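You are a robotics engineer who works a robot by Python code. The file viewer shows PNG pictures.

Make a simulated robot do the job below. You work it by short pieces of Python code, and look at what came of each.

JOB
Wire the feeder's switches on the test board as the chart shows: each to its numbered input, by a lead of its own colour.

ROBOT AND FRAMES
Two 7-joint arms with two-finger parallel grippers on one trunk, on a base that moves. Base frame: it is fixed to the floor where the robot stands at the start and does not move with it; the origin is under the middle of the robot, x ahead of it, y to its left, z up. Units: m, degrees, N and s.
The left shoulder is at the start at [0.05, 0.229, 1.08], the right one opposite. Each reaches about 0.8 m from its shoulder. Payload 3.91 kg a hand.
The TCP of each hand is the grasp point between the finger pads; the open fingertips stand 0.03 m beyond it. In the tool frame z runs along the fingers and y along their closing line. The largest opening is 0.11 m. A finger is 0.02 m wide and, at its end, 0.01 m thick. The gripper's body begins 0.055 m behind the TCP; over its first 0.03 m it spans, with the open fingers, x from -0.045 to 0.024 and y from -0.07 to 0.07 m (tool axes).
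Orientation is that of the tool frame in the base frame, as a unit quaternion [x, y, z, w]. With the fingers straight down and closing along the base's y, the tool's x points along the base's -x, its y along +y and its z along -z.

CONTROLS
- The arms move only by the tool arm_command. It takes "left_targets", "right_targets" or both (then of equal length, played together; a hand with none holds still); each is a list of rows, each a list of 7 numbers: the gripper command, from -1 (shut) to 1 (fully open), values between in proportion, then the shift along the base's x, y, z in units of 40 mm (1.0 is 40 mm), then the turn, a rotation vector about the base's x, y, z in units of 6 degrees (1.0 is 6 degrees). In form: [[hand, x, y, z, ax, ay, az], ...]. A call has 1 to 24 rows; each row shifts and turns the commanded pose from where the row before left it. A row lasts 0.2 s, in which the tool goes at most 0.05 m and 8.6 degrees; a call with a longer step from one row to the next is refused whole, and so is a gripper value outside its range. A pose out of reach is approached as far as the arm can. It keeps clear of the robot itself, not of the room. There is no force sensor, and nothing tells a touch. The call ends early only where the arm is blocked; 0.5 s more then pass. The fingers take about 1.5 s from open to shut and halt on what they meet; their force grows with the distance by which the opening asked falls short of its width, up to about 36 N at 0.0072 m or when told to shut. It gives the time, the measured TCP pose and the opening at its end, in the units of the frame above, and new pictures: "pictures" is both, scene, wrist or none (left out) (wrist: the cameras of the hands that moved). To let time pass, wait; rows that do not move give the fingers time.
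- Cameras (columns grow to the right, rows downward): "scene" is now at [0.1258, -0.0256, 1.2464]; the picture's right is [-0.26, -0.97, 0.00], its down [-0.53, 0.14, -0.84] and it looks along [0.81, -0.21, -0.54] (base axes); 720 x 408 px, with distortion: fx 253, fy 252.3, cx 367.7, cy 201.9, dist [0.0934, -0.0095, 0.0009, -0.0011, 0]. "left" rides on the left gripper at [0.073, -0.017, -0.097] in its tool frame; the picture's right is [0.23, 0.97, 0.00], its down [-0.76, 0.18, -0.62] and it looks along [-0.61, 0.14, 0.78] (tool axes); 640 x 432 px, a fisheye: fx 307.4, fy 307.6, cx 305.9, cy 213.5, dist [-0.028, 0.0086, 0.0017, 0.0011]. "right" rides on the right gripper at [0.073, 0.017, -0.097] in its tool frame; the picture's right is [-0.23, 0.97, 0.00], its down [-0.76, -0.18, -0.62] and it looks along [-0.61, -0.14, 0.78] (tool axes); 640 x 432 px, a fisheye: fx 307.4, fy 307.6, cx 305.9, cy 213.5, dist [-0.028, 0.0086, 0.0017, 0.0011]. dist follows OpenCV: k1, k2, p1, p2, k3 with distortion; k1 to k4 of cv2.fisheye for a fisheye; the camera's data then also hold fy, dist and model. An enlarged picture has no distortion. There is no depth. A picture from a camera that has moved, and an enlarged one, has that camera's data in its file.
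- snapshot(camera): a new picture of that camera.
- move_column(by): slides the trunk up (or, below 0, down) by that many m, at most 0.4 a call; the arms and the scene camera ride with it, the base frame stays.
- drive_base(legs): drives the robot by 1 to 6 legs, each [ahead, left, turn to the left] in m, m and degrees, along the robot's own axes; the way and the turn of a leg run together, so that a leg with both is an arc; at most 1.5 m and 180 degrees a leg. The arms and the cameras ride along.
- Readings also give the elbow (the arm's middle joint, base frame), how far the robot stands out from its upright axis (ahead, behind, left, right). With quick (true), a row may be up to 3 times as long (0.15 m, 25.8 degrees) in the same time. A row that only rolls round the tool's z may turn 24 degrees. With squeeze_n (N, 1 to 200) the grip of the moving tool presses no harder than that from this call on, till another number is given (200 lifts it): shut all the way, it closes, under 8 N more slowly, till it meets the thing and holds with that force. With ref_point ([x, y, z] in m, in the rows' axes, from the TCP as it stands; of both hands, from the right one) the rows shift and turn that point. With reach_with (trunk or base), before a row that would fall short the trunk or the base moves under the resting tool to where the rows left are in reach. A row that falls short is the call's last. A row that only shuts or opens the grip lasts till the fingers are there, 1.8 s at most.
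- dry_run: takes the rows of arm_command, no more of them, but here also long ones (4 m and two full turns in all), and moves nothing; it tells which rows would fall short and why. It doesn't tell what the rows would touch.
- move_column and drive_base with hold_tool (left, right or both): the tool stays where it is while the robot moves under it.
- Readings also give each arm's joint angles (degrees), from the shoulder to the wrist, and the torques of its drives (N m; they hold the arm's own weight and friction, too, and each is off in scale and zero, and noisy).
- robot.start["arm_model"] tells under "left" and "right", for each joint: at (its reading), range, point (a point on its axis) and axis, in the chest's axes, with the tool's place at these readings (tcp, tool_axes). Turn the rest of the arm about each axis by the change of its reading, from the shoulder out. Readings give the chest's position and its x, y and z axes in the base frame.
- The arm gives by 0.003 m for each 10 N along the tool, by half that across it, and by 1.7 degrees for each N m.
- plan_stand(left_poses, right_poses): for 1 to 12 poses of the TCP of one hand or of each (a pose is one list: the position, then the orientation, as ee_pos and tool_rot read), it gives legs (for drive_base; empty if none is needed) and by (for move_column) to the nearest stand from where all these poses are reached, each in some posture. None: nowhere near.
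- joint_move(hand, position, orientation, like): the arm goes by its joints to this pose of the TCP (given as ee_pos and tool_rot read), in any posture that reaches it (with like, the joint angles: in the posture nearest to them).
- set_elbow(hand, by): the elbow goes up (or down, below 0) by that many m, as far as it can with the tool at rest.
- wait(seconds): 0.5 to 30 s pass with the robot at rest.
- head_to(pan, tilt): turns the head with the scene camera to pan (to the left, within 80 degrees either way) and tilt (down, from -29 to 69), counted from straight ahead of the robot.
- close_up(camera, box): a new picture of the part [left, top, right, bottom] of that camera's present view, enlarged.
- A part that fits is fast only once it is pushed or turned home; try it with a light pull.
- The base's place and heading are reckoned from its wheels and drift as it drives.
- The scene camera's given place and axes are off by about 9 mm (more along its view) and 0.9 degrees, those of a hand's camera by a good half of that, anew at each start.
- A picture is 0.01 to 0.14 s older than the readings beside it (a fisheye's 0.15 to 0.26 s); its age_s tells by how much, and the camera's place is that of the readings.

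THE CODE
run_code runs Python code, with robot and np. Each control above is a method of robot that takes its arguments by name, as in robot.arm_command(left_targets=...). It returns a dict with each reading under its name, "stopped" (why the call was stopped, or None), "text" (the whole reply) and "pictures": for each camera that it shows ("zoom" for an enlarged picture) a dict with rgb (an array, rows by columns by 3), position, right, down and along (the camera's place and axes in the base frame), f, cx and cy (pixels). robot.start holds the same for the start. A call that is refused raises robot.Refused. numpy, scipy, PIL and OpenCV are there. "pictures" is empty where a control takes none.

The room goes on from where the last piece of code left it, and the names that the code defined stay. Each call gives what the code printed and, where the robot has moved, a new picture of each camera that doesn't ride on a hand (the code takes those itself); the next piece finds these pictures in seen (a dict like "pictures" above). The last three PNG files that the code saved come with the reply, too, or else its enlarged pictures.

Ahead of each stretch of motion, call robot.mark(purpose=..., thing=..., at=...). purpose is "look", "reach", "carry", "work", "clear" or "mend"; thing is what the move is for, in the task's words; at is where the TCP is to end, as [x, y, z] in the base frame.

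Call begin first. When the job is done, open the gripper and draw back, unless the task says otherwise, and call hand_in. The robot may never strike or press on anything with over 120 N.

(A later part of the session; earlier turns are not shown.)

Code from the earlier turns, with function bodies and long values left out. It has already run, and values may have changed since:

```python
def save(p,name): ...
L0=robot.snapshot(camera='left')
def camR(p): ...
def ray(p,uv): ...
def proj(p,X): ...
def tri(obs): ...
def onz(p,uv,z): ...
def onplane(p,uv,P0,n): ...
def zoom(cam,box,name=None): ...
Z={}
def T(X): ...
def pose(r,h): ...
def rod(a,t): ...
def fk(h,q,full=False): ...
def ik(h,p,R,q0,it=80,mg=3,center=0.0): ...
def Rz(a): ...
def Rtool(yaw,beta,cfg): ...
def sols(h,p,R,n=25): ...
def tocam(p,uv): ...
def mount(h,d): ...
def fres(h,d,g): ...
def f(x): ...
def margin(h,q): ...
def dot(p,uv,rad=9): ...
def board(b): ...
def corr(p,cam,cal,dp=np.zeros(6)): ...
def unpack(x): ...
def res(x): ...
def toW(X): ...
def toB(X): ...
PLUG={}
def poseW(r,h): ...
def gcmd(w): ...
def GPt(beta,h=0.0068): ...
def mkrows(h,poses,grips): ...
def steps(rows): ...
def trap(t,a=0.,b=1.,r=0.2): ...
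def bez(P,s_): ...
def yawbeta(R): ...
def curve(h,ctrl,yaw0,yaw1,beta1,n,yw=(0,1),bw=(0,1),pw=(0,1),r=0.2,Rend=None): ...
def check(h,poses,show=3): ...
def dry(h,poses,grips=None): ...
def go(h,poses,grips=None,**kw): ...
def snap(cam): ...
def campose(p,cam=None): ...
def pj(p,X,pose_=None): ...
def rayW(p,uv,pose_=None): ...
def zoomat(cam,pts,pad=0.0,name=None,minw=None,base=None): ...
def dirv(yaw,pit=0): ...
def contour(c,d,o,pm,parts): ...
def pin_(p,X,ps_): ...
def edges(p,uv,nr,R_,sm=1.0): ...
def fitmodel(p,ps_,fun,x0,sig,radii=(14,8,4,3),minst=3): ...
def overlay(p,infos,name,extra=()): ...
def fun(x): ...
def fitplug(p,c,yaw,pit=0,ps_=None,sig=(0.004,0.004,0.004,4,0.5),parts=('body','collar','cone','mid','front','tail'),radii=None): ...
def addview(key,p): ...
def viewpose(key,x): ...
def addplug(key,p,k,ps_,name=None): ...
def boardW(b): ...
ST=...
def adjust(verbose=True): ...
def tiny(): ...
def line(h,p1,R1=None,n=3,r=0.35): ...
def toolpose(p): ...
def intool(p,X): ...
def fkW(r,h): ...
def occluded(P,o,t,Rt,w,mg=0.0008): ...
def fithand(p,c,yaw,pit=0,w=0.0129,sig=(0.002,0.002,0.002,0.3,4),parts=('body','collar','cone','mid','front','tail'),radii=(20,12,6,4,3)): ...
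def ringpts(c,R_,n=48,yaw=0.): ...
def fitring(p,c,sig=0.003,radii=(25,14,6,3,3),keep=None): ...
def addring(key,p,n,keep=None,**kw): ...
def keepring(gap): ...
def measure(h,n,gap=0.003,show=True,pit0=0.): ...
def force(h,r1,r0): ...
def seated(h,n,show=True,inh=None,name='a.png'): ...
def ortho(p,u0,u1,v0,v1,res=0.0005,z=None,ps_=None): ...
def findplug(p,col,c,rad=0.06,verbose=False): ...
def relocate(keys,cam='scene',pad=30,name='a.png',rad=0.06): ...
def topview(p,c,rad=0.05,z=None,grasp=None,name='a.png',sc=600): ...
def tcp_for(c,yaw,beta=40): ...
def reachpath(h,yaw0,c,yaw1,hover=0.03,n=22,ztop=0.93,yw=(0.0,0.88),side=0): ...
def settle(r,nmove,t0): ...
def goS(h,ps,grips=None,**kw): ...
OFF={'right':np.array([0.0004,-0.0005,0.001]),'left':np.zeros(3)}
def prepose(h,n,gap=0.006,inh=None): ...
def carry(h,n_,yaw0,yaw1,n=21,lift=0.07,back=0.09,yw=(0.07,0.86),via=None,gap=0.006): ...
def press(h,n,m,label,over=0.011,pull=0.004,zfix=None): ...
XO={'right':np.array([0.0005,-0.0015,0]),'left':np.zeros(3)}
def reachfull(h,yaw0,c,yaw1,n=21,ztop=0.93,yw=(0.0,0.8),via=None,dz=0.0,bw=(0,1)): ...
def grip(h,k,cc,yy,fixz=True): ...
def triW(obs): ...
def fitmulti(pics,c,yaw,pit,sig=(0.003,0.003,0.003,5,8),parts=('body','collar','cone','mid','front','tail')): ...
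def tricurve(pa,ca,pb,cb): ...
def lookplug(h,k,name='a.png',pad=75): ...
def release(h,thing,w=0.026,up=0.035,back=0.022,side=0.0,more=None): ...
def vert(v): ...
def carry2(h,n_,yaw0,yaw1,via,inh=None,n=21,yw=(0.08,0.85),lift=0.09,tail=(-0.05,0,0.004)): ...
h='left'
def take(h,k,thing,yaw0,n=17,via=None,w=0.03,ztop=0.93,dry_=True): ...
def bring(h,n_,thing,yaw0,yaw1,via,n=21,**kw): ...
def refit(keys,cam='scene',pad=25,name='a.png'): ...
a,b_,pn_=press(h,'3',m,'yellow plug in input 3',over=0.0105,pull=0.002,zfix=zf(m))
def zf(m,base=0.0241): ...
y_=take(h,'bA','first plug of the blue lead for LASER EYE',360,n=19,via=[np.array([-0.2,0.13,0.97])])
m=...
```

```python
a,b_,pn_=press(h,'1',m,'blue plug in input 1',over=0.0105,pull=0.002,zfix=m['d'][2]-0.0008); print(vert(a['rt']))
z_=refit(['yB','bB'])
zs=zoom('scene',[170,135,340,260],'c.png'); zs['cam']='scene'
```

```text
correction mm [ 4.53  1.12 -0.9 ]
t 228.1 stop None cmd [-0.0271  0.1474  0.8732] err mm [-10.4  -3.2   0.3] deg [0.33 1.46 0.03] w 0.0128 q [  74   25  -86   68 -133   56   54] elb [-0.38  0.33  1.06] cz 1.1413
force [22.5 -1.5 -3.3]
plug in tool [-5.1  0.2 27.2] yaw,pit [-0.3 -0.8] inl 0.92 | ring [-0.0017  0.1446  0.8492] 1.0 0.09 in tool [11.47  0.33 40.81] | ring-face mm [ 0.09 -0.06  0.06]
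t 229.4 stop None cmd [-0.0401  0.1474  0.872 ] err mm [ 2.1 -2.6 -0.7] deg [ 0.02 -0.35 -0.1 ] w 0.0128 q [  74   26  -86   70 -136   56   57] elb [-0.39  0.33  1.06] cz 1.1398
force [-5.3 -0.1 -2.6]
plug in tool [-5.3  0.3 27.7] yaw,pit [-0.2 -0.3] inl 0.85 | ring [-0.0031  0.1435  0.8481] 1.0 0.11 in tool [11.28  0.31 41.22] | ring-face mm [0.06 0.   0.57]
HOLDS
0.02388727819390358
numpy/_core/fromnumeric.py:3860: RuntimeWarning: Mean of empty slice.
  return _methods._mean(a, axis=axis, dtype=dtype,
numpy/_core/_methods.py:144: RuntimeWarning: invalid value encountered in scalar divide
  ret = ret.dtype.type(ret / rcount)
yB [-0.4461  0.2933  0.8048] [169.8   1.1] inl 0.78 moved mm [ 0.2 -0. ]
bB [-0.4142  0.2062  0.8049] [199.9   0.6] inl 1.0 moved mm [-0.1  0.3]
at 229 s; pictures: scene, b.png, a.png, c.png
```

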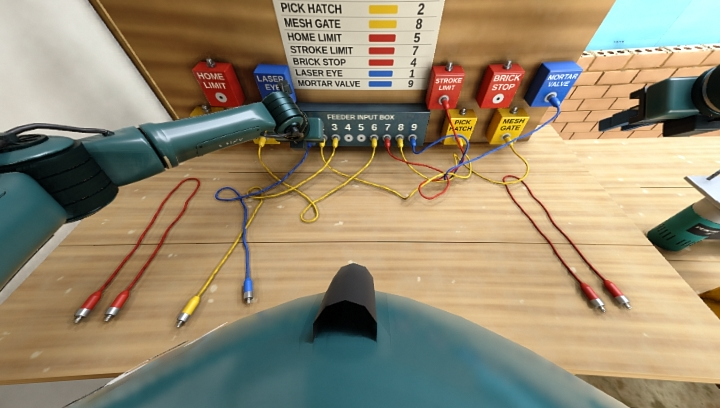

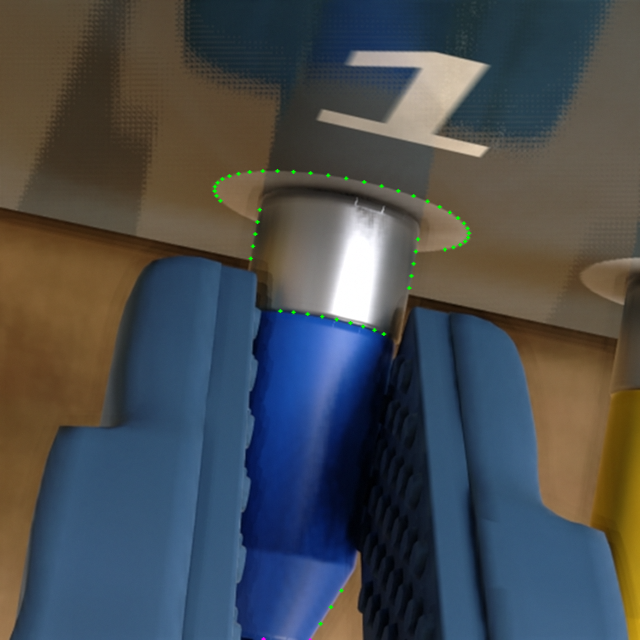

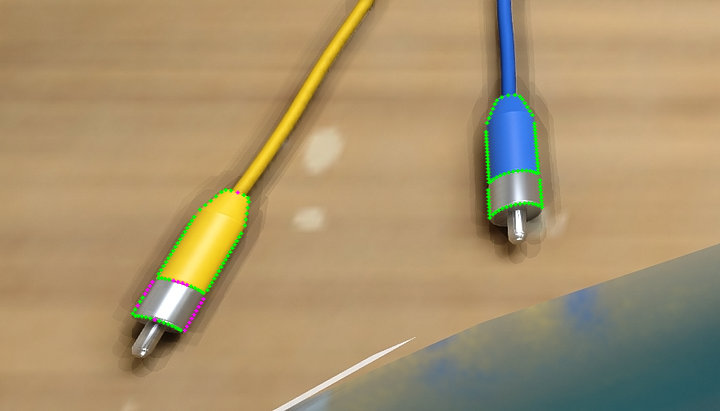

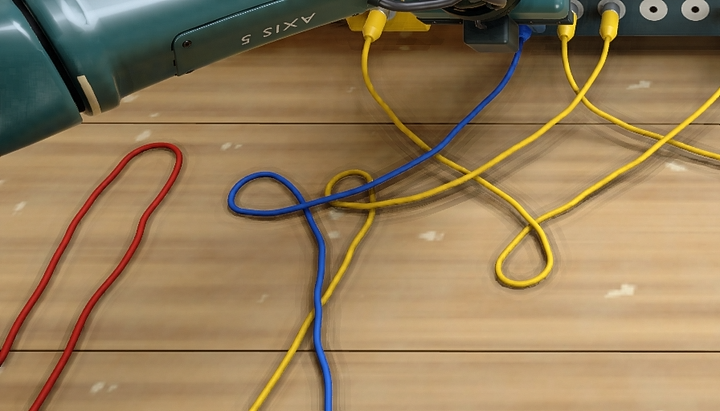

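```python
OFF['left']=np.array([0.0002,0.002,0.0008]); XO['left']=np.array([0.0,0.0012,0])
r=release(h,'blue plug seated in input 1')
y_=take(h,'bB','other plug of the LASER EYE lead',360,n=19,via=[np.array([-0.2,0.16,0.97])])
if y_ is not None: m=bring(h,'laser','blue plug to LASER EYE',y_,360,[[-0.34,0.22,0.97],[-0.19,0.215,0.99]],n=19,tail=(-0.05,0,0.002))
```

```text
t 231.3 stop None cmd [-0.0591  0.1474  0.907 ] err mm [-1.4 -2.7 -1.8] deg [ 0.07 -0.08 -0.05] w 0.0267 q [  77   30  -86   79 -134   61   59] elb [-0.39  0.36  1.08] cz 1.1407
t 235.8 stop None cmd [-0.4019  0.2118  0.8298] err mm [-0.9 -1.9  0.5] deg [-0.09 -0.01  0.12] w 0.0295 q [  62   55  -85  103  -72   92 -114] elb [-0.49  0.46  1.05] cz 1.1394
bB [-0.4144  0.2067  0.8062] [199.8  -0.5] inl 0.97 0.23 in cmd frame [-0.4138  0.2082  0.8064] in tool [-5.7  0.6 25.9]
vert 23.4
offset mm [0.4 0.8 0.7] yaw diff -0.1 move [-0.1  0.4 -0. ]
t 236.8 stop None cmd [-0.4021  0.2122  0.8298] err mm [-0.8 -2.2  0.6] deg [-0.09 -0.01  0.12] w 0.0129 q [  62   55  -85  103  -72   92 -114] elb [-0.49  0.46  1.05] cz 1.1394
(np.float64(0.0272), np.float64(12.43))
t 241.3 stop None cmd [-0.0518  0.2078  0.9829] err mm [-1.  -2.5  0.4] deg [0.01 0.02 0.04] w 0.0128 q [  82   38  -80   81 -125   65   48] elb [-0.41  0.39  1.11] cz 1.1421
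plug in tool [-6.6  0.3 27.3] yaw,pit [-0.5 -0.2] inl 0.74 | ring [-0.0027  0.2048  0.9585] 1.0 0.16 in tool [22.4  -0.61 50.42] | hole-tip mm [6.06 1.13 1.03]
vert 25.2
at 241 s; pictures: scene, c.png, a.png, b.png
```

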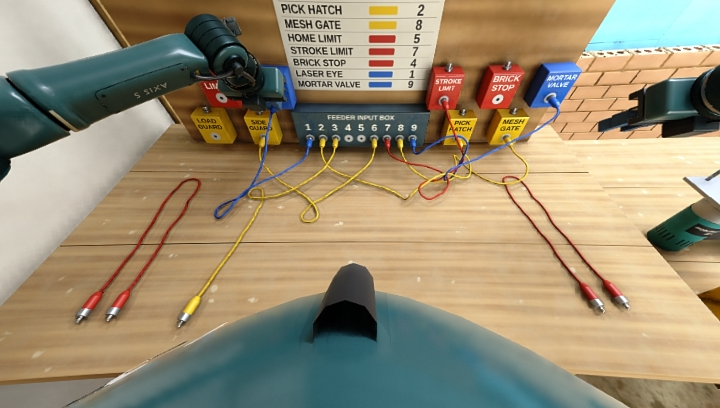

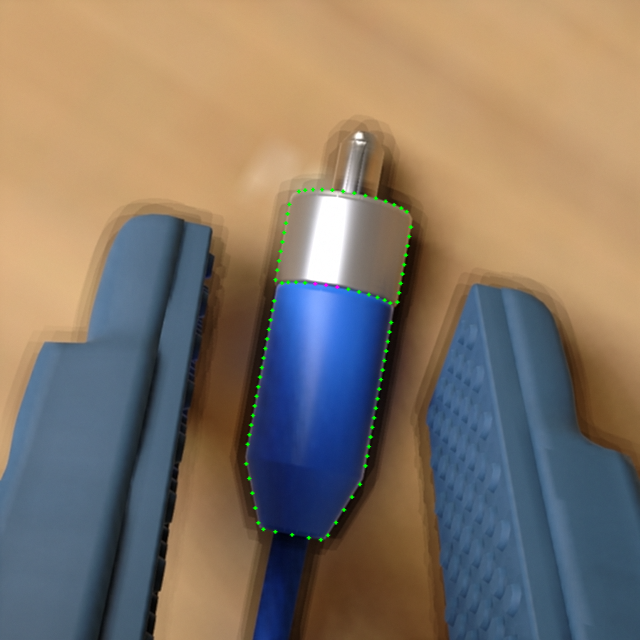

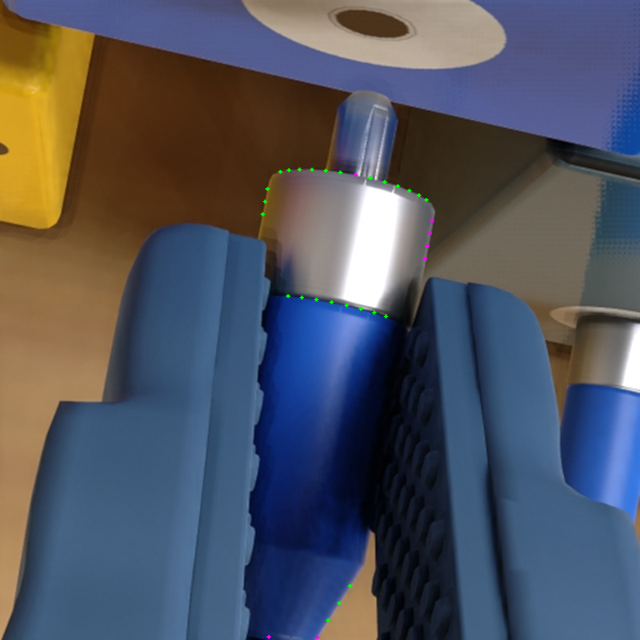

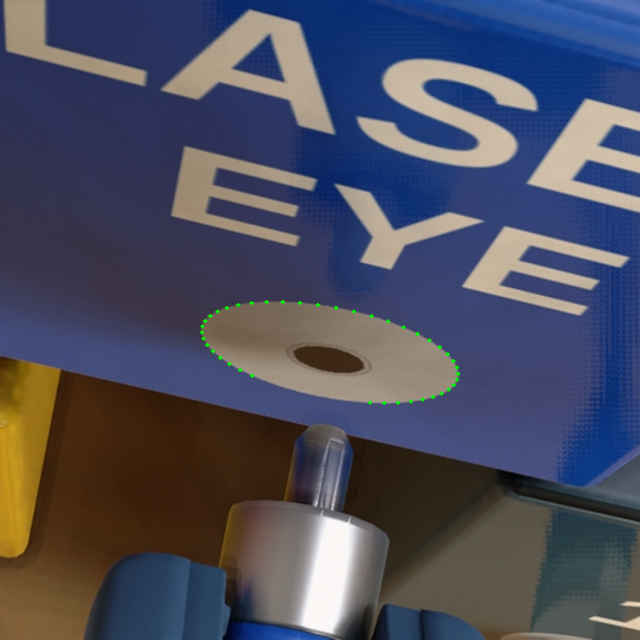

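```python
print(zf(m))
a,b_,pn_=press(h,'laser',m,'blue plug in LASER EYE',over=0.0105,pull=0.002,zfix=zf(m)); print(vert(a['rt']))
z_=refit(['yB','rB','rA'])
zs=zoom('scene',[160,120,340,260],'c.png'); zs['cam']='scene'
```

```text
1.598196062375934e-05
correction mm [6.06 1.13 0.02]
t 243.0 stop None cmd [-0.0256  0.209   0.9841] err mm [-10.8  -2.9  -0.7] deg [-0.13  1.36 -0.02] w 0.0125 q [  83   34  -80   74 -123   64   43] elb [-0.4   0.38  1.11] cz 1.1414
force [22.5  0.2  1.4]
plug in tool [-6.6  0.4 27.4] yaw,pit [-0.3 -1.1] inl 0.74 | ring [-0.003   0.2054  0.9583] 1.0 0.12 in tool [10.16  0.44 40.34] | ring-face mm [-0.24  0.03  0.78]
t 244.3 stop None cmd [-0.0386  0.209   0.9829] err mm [ 0.9 -2.3 -1. ] deg [-0.1  -0.27 -0.14] w 0.0125 q [  82   36  -80   77 -125   63   46] elb [-0.4   0.38  1.11] cz 1.1419
force [-7.   0.7  1. ]
plug in tool [-7.   0.4 27.9] yaw,pit [-0.5 -0.9] inl 0.83 | ring [-0.0027  0.2056  0.9582] 1.0 0.13 in tool [10.21  0.45 40.33] | ring-face mm [-0.2   0.12  1.98]
HOLDS
0.02437568139779652
yB [-0.4461  0.2932  0.8048] [169.9   1.1] inl 0.8 moved mm [ 0.  -0.1]
rB [-0.4313  0.4144  0.8048] [179.8   0.8] inl 0.79 moved mm [ 0.3 -0.1]
rA [-0.4313  0.4583  0.8048] [180.    0.8] inl 0.8 moved mm [ 0.2 -0.2]
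at 244 s; pictures: scene, b.png, a.png, c.png
```

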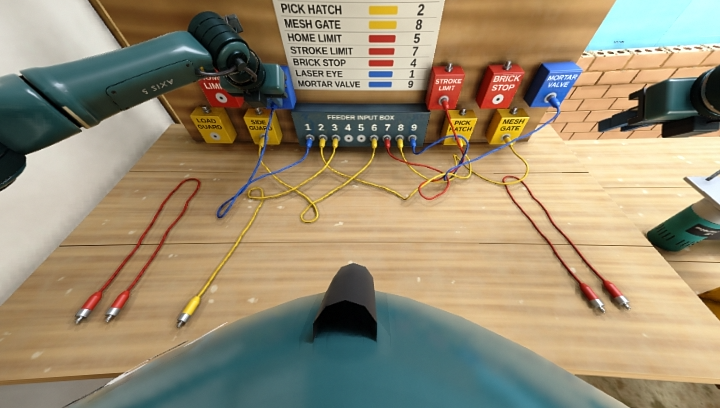

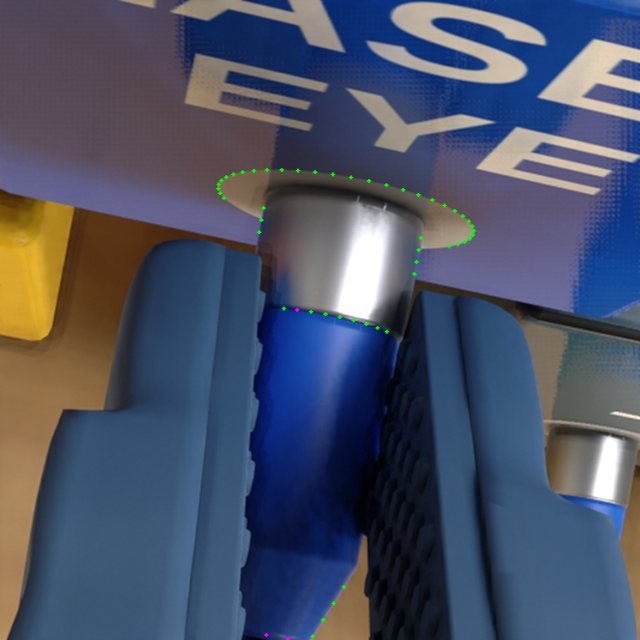

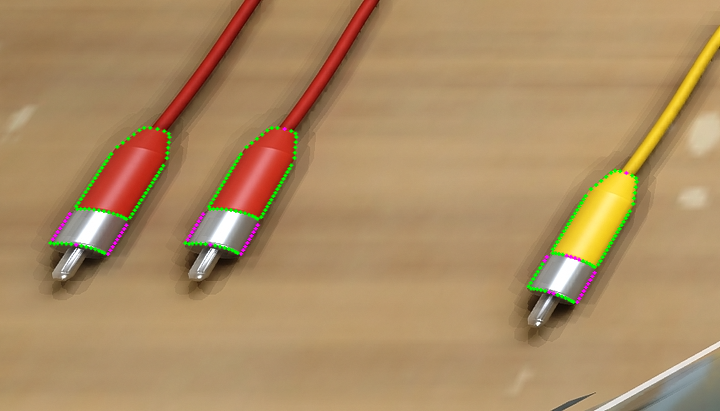

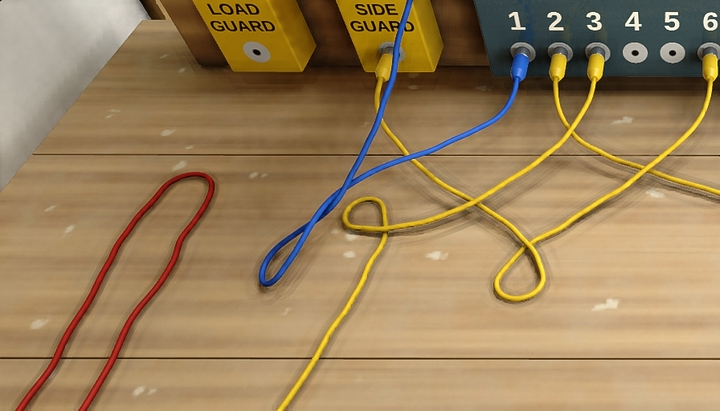

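```python
pL=dict(L0['pictures']['left']); pL['cam']='left'
for uv in((534,246),(565,300),(571,314)):
    o,d=rayW(pL,uv); print([ (o+d*(v_-o[1])/d[1]).round(3) for v_ in(0.56,0.62)])
pT=Z['T1']; pT['cam']='left'
for nm,uv in(('door bottom',(412,453)),('frame',(382,487)),('frame2',(394,474)),('wall',(350,520))):
    o,d=rayW(pT,uv); print(nm,(o+d*(0-o[2])/d[2]).round(3))
zs=zoom('scene',[0,150,120,408],'a.png')
zl=zoom('left',[0,150,200,432],'b.png')
```

```text
[array([-0.747,  0.56 ,  0.966]), array([-0.748,  0.62 ,  0.931])]
[array([-0.746,  0.56 ,  1.098]), array([-0.746,  0.62 ,  1.077])]
[array([-0.744,  0.56 ,  1.126]), array([-0.743,  0.62 ,  1.108])]
door bottom [-0.748  0.624  0.   ]
frame [-0.585  0.636  0.   ]
frame2 [-0.651  0.632  0.   ]
wall [-0.397  0.639  0.   ]
at 244 s; pictures: a.png, b.png
```

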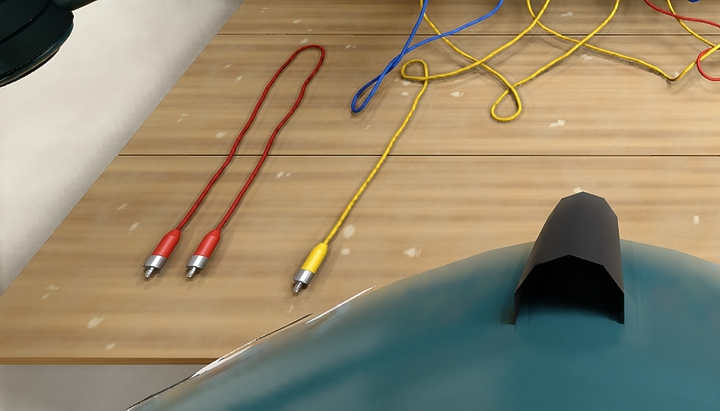

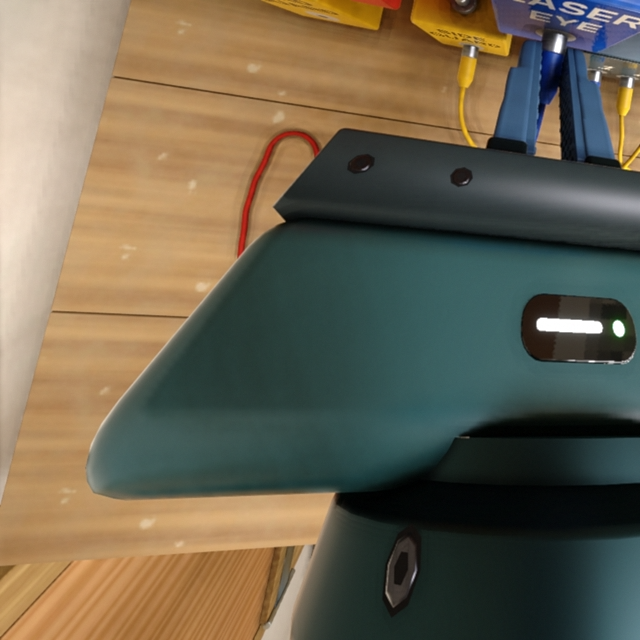

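```python
r=release(h,'blue plug seated in LASER EYE',up=0.03)
y_=take(h,'yB','other plug of the LOAD GUARD lead',360,n=21,via=[np.array([-0.22,0.2,1.04])],ztop=0.94)
if y_ is not None:
    ps=carry2(h,'load',y_,360,[[-0.35,0.28,0.95],[-0.2,0.39,0.95]],None,n=21,yw=(0.07,0.75),tail=(-0.06,0,0.008)); check(h,ps,2)
```

```text
t 246.2 stop None cmd [-0.0576  0.209   1.0129] err mm [-2.3 -2.3 -1.3] deg [-0.24  0.33 -0.14] w 0.0257 q [  85   39  -79   83 -123   68   47] elb [-0.41  0.4   1.12] cz 1.1398
t 251.1 stop None cmd [-0.4332  0.2921  0.8298] err mm [-2.4 -2.1  0.9] deg [-0.1   0.04  0.09] w 0.0298 q [  70   60  -96  108  -82  102 -140] elb [-0.51  0.48  1.08] cz 1.1399
yB [-0.4476  0.2933  0.8056] [169.2  -0.3] inl 0.95 0.2 in cmd frame [-0.4455  0.2955  0.8054] in tool [-6.1  1.3 26.8]
vert 24.4
offset mm [ 0.6  1.1 -0.3] yaw diff -0.7 move [ 0.1  0.8 -0. ]
t 252.1 stop None cmd [-0.433   0.2929  0.8298] err mm [-2.4 -3.2  0.4] deg [-0.1   0.04  0.09] w 0.0125 q [  70   60  -96  108  -82  102 -140] elb [-0.51  0.48  1.08] cz 1.1399
1 [-0.432  0.293  0.844] [  75.   61. -100.  109.  -79.  101. -140.] elb [-0.5   0.48  1.09] 
3 [-0.417  0.294  0.883] [  78.   68.  -96.  107.  -67.   99. -126.] elb [-0.53  0.5   1.11] 
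5 [-0.375  0.303  0.914] [  78.   73.  -91.  101.  -58.   92. -110.] elb [-0.56  0.51  1.12] 
7 [-0.326  0.319  0.926] [ 76.  78. -86.  97. -54.  80. -92.] elb [-0.58  0.52  1.12] 
9 [-0.276  0.338  0.928] [ 73.  81. -82.  98. -56.  62. -70.] elb [-0.6   0.52  1.12] 
11 [-0.227  0.358  0.924] [ 71.  81. -81. 101. -73.  45. -35.] elb [-0.6   0.52  1.12] 
13 [-0.178  0.377  0.913] [  70.   76.  -82.  101. -108.   42.   18.] elb [-0.57  0.51  1.11] 
15 [-0.129  0.392  0.898] [  69.   66.  -80.   91. -120.   46.   34.] elb [-0.53  0.5   1.09] 
17 [-0.082  0.402  0.881] [  70.   58.  -80.   75. -115.   43.   26.] elb [-0.49  0.47  1.08] 
19 [-0.055  0.403  0.873] [  71.   52.  -81.   66. -111.   41.   20.] elb [-0.47  0.45  1.08] 
20 [-0.051  0.403  0.873] [  71.   51.  -81.   64. -111.   41.   19.] elb [-0.47  0.45  1.07]
at 252 s; pictures: scene, c.png
```

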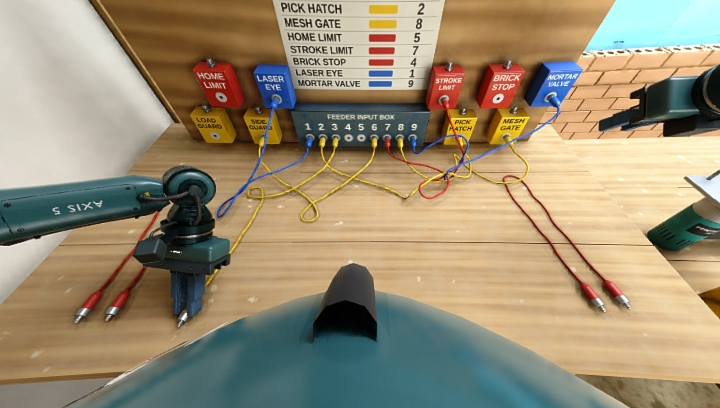

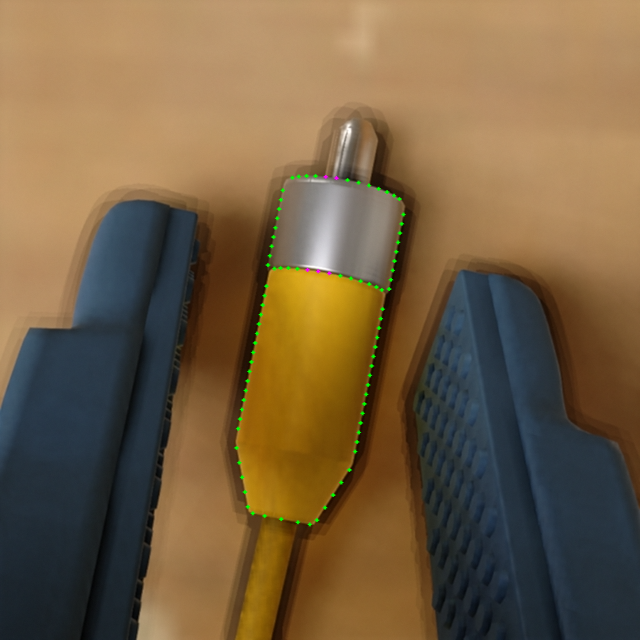

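```python
OFF['left']=np.array([0.0002,0.0028,0.0008])
kw=dict(yw=(0.14,0.86),tail=(-0.06,0,0.008)); via=[[-0.33,0.27,0.95],[-0.18,0.38,0.95]]
check(h,carry2(h,'load',y_,360,via,None,n=21,**kw),3)
m=bring(h,'load','yellow plug to LOAD GUARD',y_,360,via,n=21,**kw)
```

```text
2 [-0.427  0.292  0.861] [  78.   61. -101.  110.  -77.  103. -140.] elb [-0.5   0.48  1.1 ] 
5 [-0.372  0.298  0.912] [  85.   64.  -98.   98.  -62.  101. -125.] elb [-0.51  0.49  1.12] 
8 [-0.297  0.319  0.928] [  82.   68.  -92.   86.  -53.   89. -103.] elb [-0.53  0.5   1.12] 
11 [-0.223  0.349  0.925] [ 77.  72. -86.  84. -55.  66. -73.] elb [-0.55  0.51  1.12] 
14 [-0.151  0.38   0.908] [ 75.  70. -86.  86. -80.  41. -22.] elb [-0.54  0.5   1.11] 
17 [-0.082  0.402  0.881] [  74.   58.  -87.   75. -113.   40.   27.] elb [-0.49  0.47  1.09] 
20 [-0.051  0.404  0.873] [  73.   52.  -85.   64. -109.   40.   20.] elb [-0.46  0.45  1.08] 
(np.float64(0.0266), np.float64(14.28))
t 257.0 stop None cmd [-0.0514  0.4042  0.8727] err mm [-1.2 -4.   1.8] deg [ 0.02 -0.2   0.17] w 0.0126 q [  80   52  -97   65 -104   36   23] elb [-0.46  0.45  1.1 ] cz 1.1376
plug in tool [-7.3  0.5 28. ] yaw,pit [-0.4  1.1] inl 0.82 | ring [-0.0011  0.3998  0.848 ] 1.0 0.08 in tool [22.56  0.81 50.48] | hole-tip mm [ 6.3  -0.01  1.46]
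vert 26.2
at 257 s; pictures: scene, a.png, b.png
```

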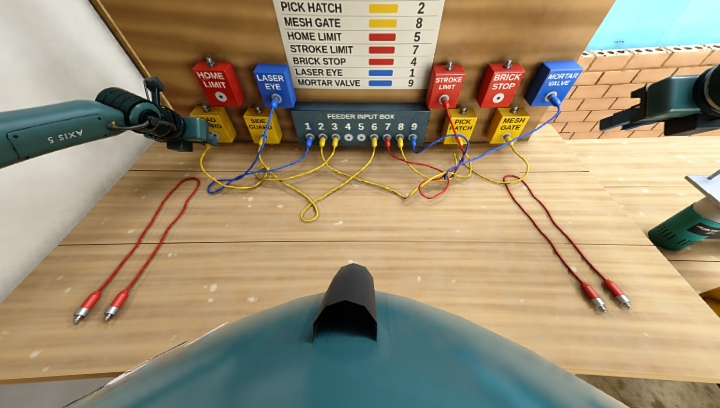

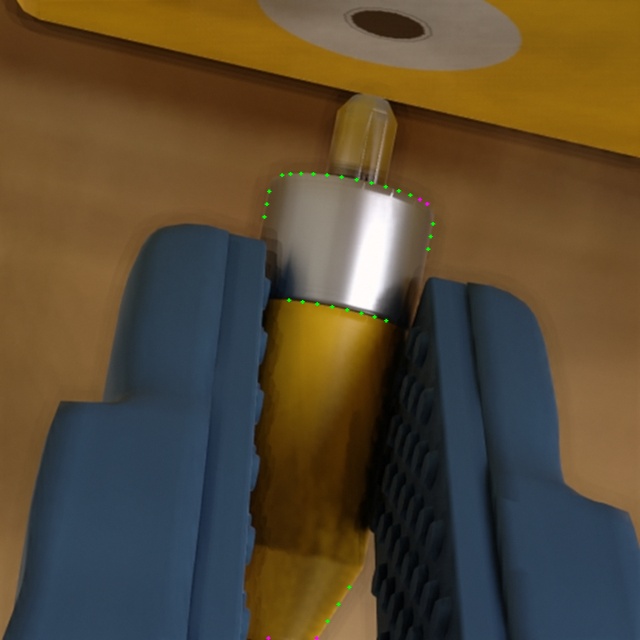

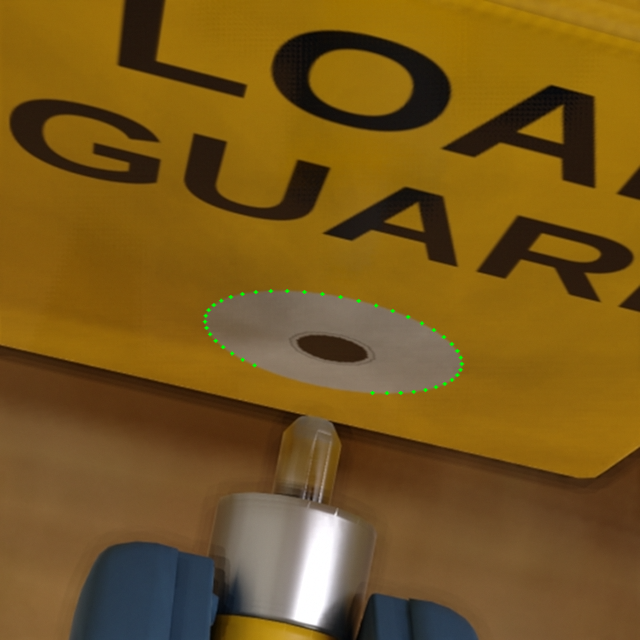

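```python
a,b_,pn_=press(h,'load',m,'yellow plug in LOAD GUARD',over=0.0105,pull=0.002,zfix=0.0007); print(vert(a['rt']))
z_=refit(['rB','rA'])
for k in('rB','rA'):
    c,yw=PLUG[k]; ps=reachfull(h,360,c,177,n=21,via=[np.array([-0.17,0.33,0.97])]); print(k); check(h,ps,3)
```

```text
correction mm [ 6.3  -0.01  0.7 ]
t 258.7 stop None cmd [-0.025   0.4042  0.8746] err mm [-10.7  -4.1  -1.3] deg [-0.01  1.12  0.11] w 0.0126 q [ 80  47 -96  57 -99  37  16] elb [-0.44  0.43  1.09] cz 1.139
force [21.2  3.6 -0.9]
plug in tool [-7.5  0.6 28.6] yaw,pit [-0.2 -0.6] inl 0.59 | ring [-0.0032  0.4008  0.8482] 1.0 0.11 in tool [ 9.74  0.51 40.46] | ring-face mm [-0.48  0.11  1.74]
t 260.0 stop None cmd [-0.038   0.4042  0.8734] err mm [ 0.8 -4.  -0.6] deg [-0.07 -0.48  0.23] w 0.0126 q [  80   48  -96   60 -102   35   19] elb [-0.45  0.44  1.1 ] cz 1.1384
force [-6.4 -0.3  0.6]
plug in tool [-7.6  0.5 28.5] yaw,pit [-0.3  0.4] inl 0.73 | ring [-0.0022  0.4004  0.8482] 1.0 0.1 in tool [ 9.82  0.47 40.44] | ring-face mm [-0.36  0.17  2.02]
HOLDS
0.024734231540356894
rB [-0.4312  0.4146  0.8047] [179.9   1. ] inl 0.85 moved mm [0.1 0.2]
rA [-0.4312  0.4586  0.8047] [180.1   1. ] inl 0.87 moved mm [0.1 0.2]
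rB
2 [-0.061  0.393  0.889] [ 74.  53. -82.  59. -78.  44. -28.] elb [-0.47  0.45  1.08] 
5 [-0.132  0.378  0.919] [ 71.  58. -72.  60. -62.  69. -69.] elb [-0.49  0.47  1.09] 
8 [-0.214  0.377  0.937] [ 75.  59. -76.  60. -58.  94. -99.] elb [-0.49  0.48  1.1 ] 
11 [-0.297  0.387  0.941] [  82.   63.  -88.   70.  -60.  109. -125.] elb [-0.51  0.49  1.12] 
14 [-0.377  0.403  0.922] [  88.   69. -101.   90.  -72.  113. -150.] elb [-0.54  0.5   1.13] 
17 [-0.417  0.415  0.86 ] [  81.   73. -104.   97.  -81.  106. -158.] elb [-0.56  0.51  1.12] 
20 [-0.418  0.415  0.83 ] [  75.   71. -102.   94.  -83.  102. -159.] elb [-0.55  0.51  1.1 ] 
rA
2 [-0.062  0.394  0.889] [ 74.  53. -82.  59. -78.  44. -28.] elb [-0.47  0.46  1.08] 
5 [-0.135  0.383  0.92 ] [ 71.  58. -72.  60. -62.  69. -70.] elb [-0.49  0.47  1.09] 
8 [-0.217  0.391  0.938] [  75.   60.  -76.   58.  -58.   95. -101.] elb [-0.5   0.48  1.1 ] 
11 [-0.299  0.412  0.941] [  83.   64.  -89.   66.  -61.  111. -130.] elb [-0.51  0.49  1.12] 
14 [-0.377  0.44   0.922] [  91.   71. -104.   85.  -74.  114. -158.] elb [-0.54  0.51  1.14] 
17 [-0.417  0.459  0.86 ] [  82.   75. -105.   91.  -83.  107. -167.] elb [-0.57  0.51  1.12] 
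20 [-0.418  0.459  0.83 ] [  75.   73. -102.   89.  -85.  103. -167.] elb [-0.56  0.51  1.11]
at 260 s; pictures: scene, b.png, a.png
```

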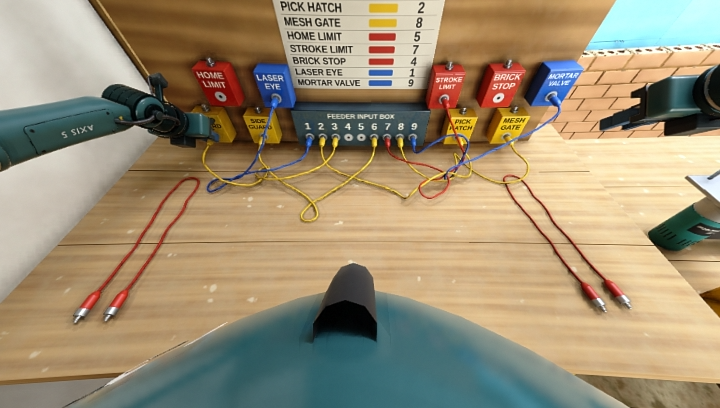

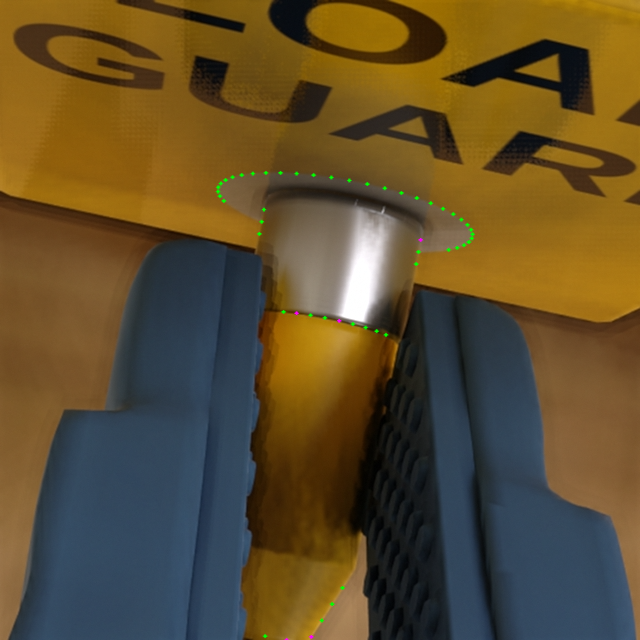

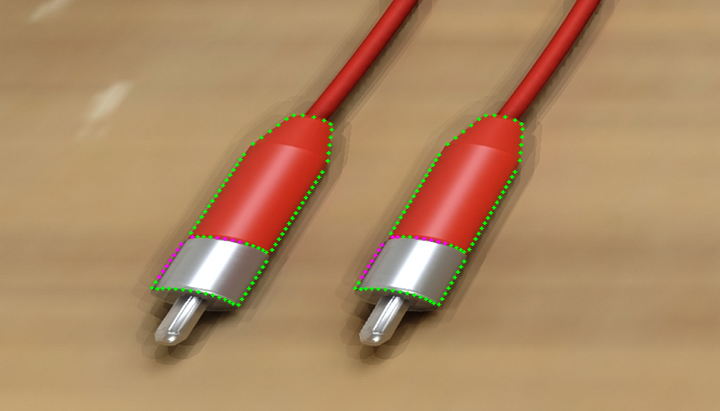

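```python
r=release(h,'yellow plug seated in LOAD GUARD'); XO['left']=np.array([0.0005,0.0028,0])
PLUG['rA']=(PLUG['rA'][0],179.5); PLUG['rB']=(PLUG['rB'][0],178.)
y_=take(h,'rA','first plug of the red lead for HOME LIMIT',360,n=21,via=[np.array([-0.17,0.33,0.94])],ztop=0.90)
kw=dict(yw=(0.14,0.88),tail=(-0.06,0,0.0),lift=0.07); via=[[-0.33,0.34,0.92],[-0.2,0.33,1.0]]
if y_ is not None: check(h,carry2(h,'home',y_,360,via,None,n=21,**kw),2)
```

```text
t 261.9 stop None cmd [-0.057   0.4042  0.9084] err mm [-1.8 -2.5  1. ] deg [-0.    0.05  0.42] w 0.0256 q [  84   54  -98   69 -104   40   24] elb [-0.47  0.46  1.12] cz 1.1413
t 266.7 stop None cmd [-0.4176  0.4613  0.8298] err mm [-1.5 -1.9 -0.5] deg [-0.05 -0.02  0.33] w 0.0298 q [  67   74  -91   88  -86  105 -166] elb [-0.57  0.51  1.09] cz 1.1385
rA [-0.432   0.4568  0.8064] [179.8  -0.8] inl 0.91 0.18 in cmd frame [-0.431   0.4603  0.8063] in tool [-4.8 -1.  26.6]
vert 23.5
offset mm [-0.3 -1.1  0.6] yaw diff 0.3 move [-0.  -0.8  0. ]
t 267.7 stop None cmd [-0.4176  0.4605  0.8298] err mm [-1.9 -3.2 -0.8] deg [ 0.05 -0.    0.29] w 0.0124 q [  67   74  -91   88  -86  105 -166] elb [-0.57  0.51  1.1 ] cz 1.1385
1 [-0.416  0.459  0.843] [  71.   74.  -94.   88.  -85.  107. -166.] elb [-0.57  0.51  1.1 ] 
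3 [-0.399  0.44   0.875] [  77.   73.  -96.   88.  -80.  110. -160.] elb [-0.56  0.51  1.11] 
5 [-0.365  0.411  0.902] [  81.   71.  -95.   82.  -66.  108. -140.] elb [-0.55  0.5   1.12] 
7 [-0.325  0.386  0.925] [  82.   71.  -92.   79.  -56.  100. -118.] elb [-0.55  0.51  1.12] 
9 [-0.281  0.366  0.944] [ 81.  73. -87.  82. -52.  86. -95.] elb [-0.56  0.51  1.12] 
11 [-0.234  0.351  0.961] [ 80.  75. -84.  87. -55.  69. -69.] elb [-0.57  0.51  1.12] 
13 [-0.184  0.342  0.974] [ 81.  73. -83.  92. -71.  55. -35.] elb [-0.56  0.51  1.12] 
15 [-0.133  0.338  0.982] [ 84.  67. -84.  93. -97.  51.   7.] elb [-0.53  0.5   1.13] 
17 [-0.083  0.338  0.984] [  86.   56.  -85.   85. -114.   56.   34.] elb [-0.48  0.47  1.13] 
19 [-0.055  0.339  0.983] [  86.   51.  -85.   77. -112.   55.   31.] elb [-0.46  0.45  1.12] 
20 [-0.052  0.339  0.983] [  86.   51.  -85.   76. -112.   55.   31.] elb [-0.45  0.45  1.12]
at 268 s; pictures: scene, c.png
```

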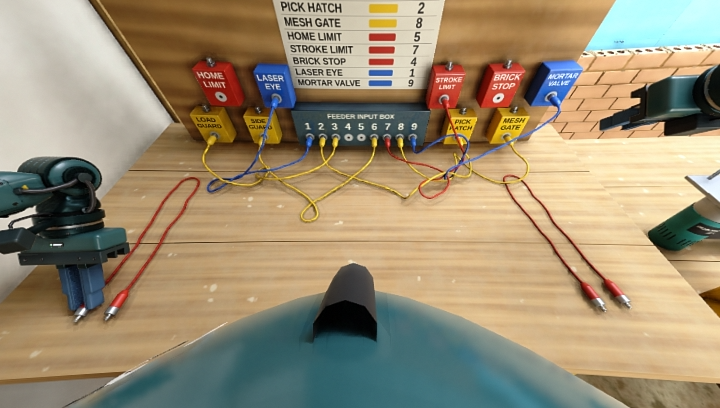

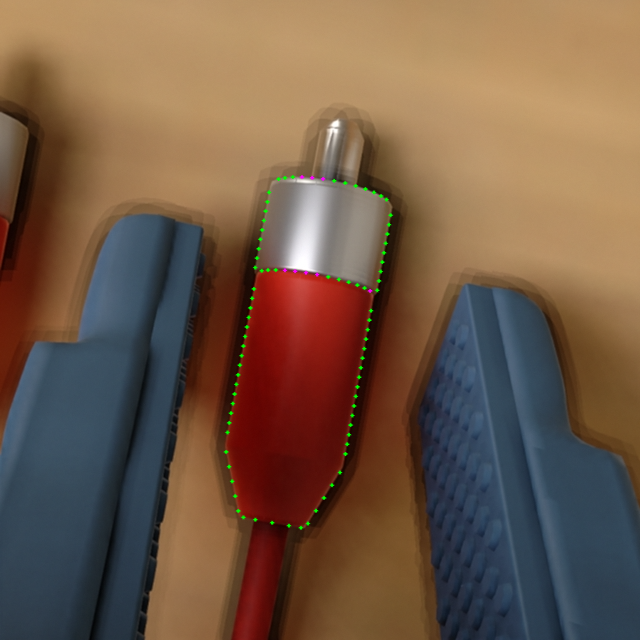

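```python
m=bring(h,'home','red plug to HOME LIMIT',y_,360,via,n=21,**kw); print(zf(m))
```

```text
(np.float64(0.0261), np.float64(13.19))
t 272.6 stop None cmd [-0.0515  0.339   0.9829] err mm [-2.3 -3.  -0.3] deg [0.1  0.14 0.07] w 0.0124 q [  87   51  -88   77 -112   54   32] elb [-0.45  0.45  1.13] cz 1.1421
plug in tool [-5.2  0.2 26.9] yaw,pit [-0.5 -0.7] inl 0.97 | ring [-0.0027  0.3361  0.9591] 1.0 0.1 in tool [22.8   0.99 50.21] | hole-tip mm [ 5.48 -0.52  0.51]
vert 24.0
-0.0004888695062863629
at 273 s; pictures: scene, a.png, b.png
```

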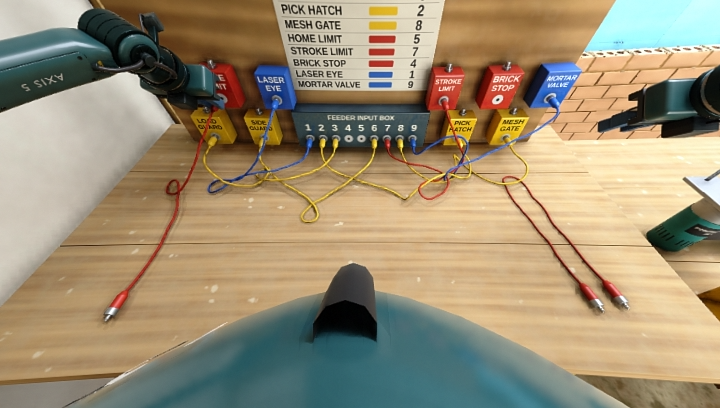

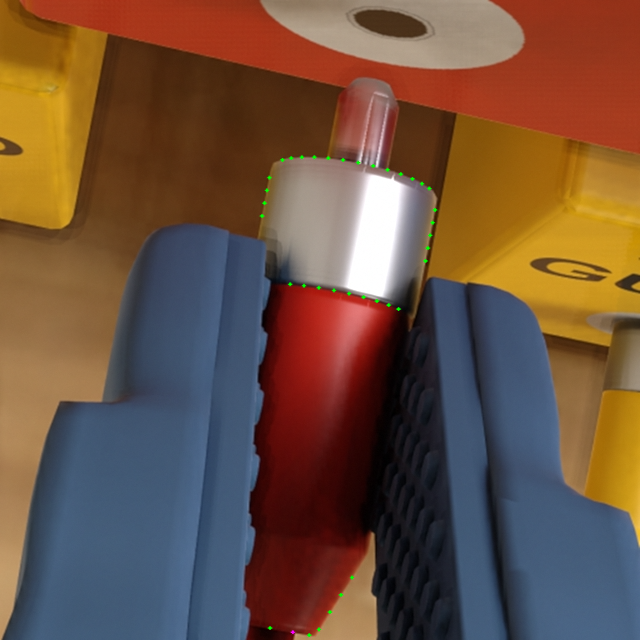

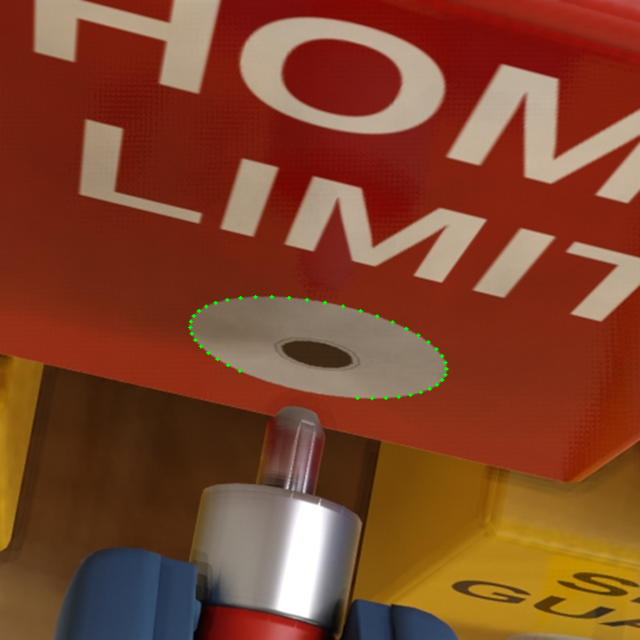

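```python
a,b_,pn_=press(h,'home',m,'red plug in HOME LIMIT',over=0.0105,pull=0.002,zfix=-0.0002); print(vert(a['rt']))
z_=refit(['rB'])
zs=zoom('scene',[140,90,400,240],'c.png'); zs['cam']='scene'
```

```text
correction mm [ 5.48 -0.52 -0.2 ]
t 274.3 stop None cmd [-0.0259  0.3385  0.9839] err mm [-11.3  -2.   -0.9] deg [0.13 1.68 0.1 ] w 0.0124 q [  88   47  -88   69 -108   55   28] elb [-0.44  0.43  1.13] cz 1.1426
force [23.5  0.7 -0.2]
plug in tool [-5.4  0.2 27.5] yaw,pit [-0.2 -0.1] inl 0.77 | ring [-0.0033  0.3365  0.9582] 1.0 0.11 in tool [11.46  0.25 40.16] | ring-face mm [-0.3   0.07  0.56]
t 275.7 stop None cmd [-0.0389  0.3385  0.9827] err mm [ 0.9 -2.6 -0.5] deg [0.12 0.04 0.08] w 0.0124 q [  87   48  -88   72 -111   53   30] elb [-0.45  0.44  1.13] cz 1.143
force [-3.6 -0.6  1. ]
plug in tool [-5.6  0.3 27.9] yaw,pit [-0.2  0. ] inl 0.8 | ring [-0.0028  0.3359  0.9596] 1.0 0.2 in tool [11.15  0.25 40.56] | ring-face mm [-0.37  0.16  1.11]
HOLDS
0.023401626404501764
rB [-0.4313  0.4178  0.8047] [179.7   1.1] inl 0.73 moved mm [-0.1  3.2]
at 276 s; pictures: scene, b.png, a.png, c.png
```

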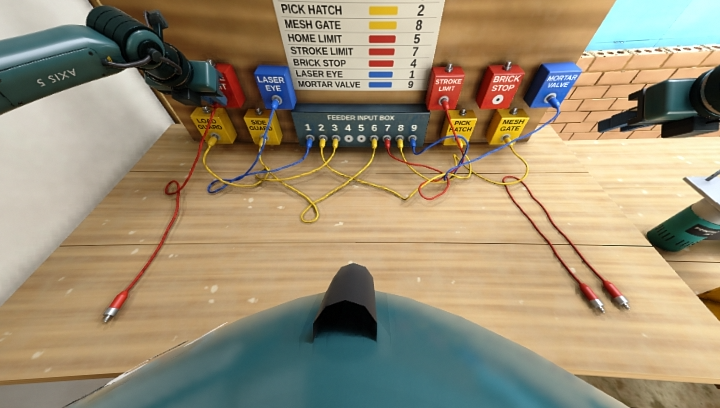

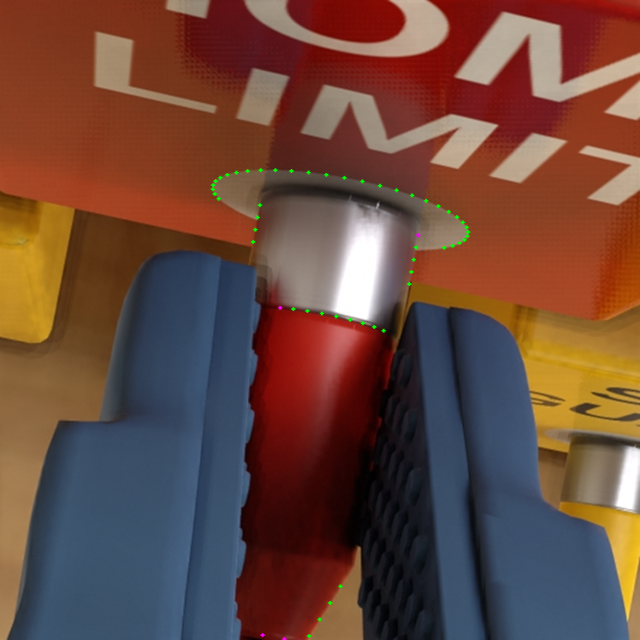

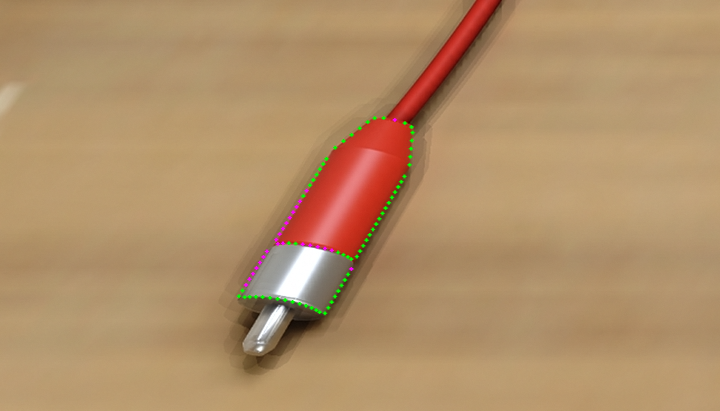

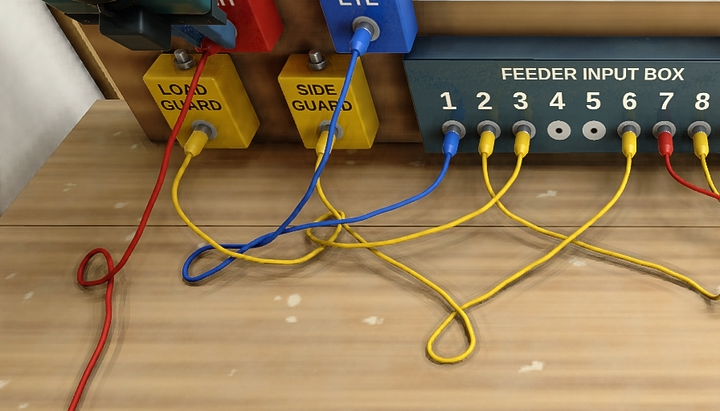

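```python
PLUG['rB']=(PLUG['rB'][0],179.)
r=release(h,'red plug seated in HOME LIMIT',up=0.03)
y_=take(h,'rB','other plug of the HOME LIMIT lead',360,n=21,via=[np.array([-0.22,0.30,1.0])],ztop=0.89)
OFF['left']=np.array([0.0004,0.002,0.0008])
kw=dict(yw=(0.08,0.82),tail=(-0.05,0,0.012),lift=0.07); via=[[-0.36,0.3,0.94],[-0.22,0.02,0.94]]
if y_ is not None: m=bring(h,'5','red plug to input 5',y_,360,via,n=21,**kw); print(zf(m))
```

```text
t 277.5 stop None cmd [-0.0579  0.3385  1.0127] err mm [-2.  -3.   0.4] deg [ 0.05  0.03 -0.06] w 0.0257 q [  90   52  -87   79 -111   58   32] elb [-0.46  0.45  1.14] cz 1.1427
t 282.4 stop None cmd [-0.4178  0.4204  0.8298] err mm [-2.3 -2.4 -0.3] deg [-0.15 -0.    0.24] w 0.0296 q [  66   72  -90   93  -85  105 -159] elb [-0.56  0.51  1.09] cz 1.1422
rB [-0.4314  0.4176  0.8061] [179.4  -0.6] inl 0.91 0.23 in cmd frame [-0.4311  0.4203  0.8052] in tool [-5.8 -0.2 27.4]
vert 24.7
offset mm [-0.2 -0.3 -0.5] yaw diff 0.4 move [-0.  -0.2  0. ]
t 283.4 stop None cmd [-0.4178  0.4202  0.8298] err mm [-2.3 -2.2 -0.3] deg [-0.15 -0.    0.24] w 0.0131 q [  66   72  -90   93  -85  105 -159] elb [-0.56  0.51  1.09] cz 1.1422
(np.float64(0.0356), np.float64(13.23))
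t 288.3 stop None cmd [-0.0521  0.0024  0.8727] err mm [-2.3 -2.8  0.3] deg [-0.13  0.14  0.37] w 0.0131 q [  74    6  -86   60 -141   63   65] elb [-0.37  0.23  1.05] cz 1.1396
plug in tool [-7.   0.4 28.9] yaw,pit [-0.6  0.5] inl 0.83 | ring [-0.0032  0.0006  0.8491] 1.0 0.34 in tool [23.45 -1.16 50.16] | hole-tip mm [5.98 2.16 3.04]
vert 26.7
0.001986196916786531
at 288 s; pictures: scene, c.png, a.png, b.png
```

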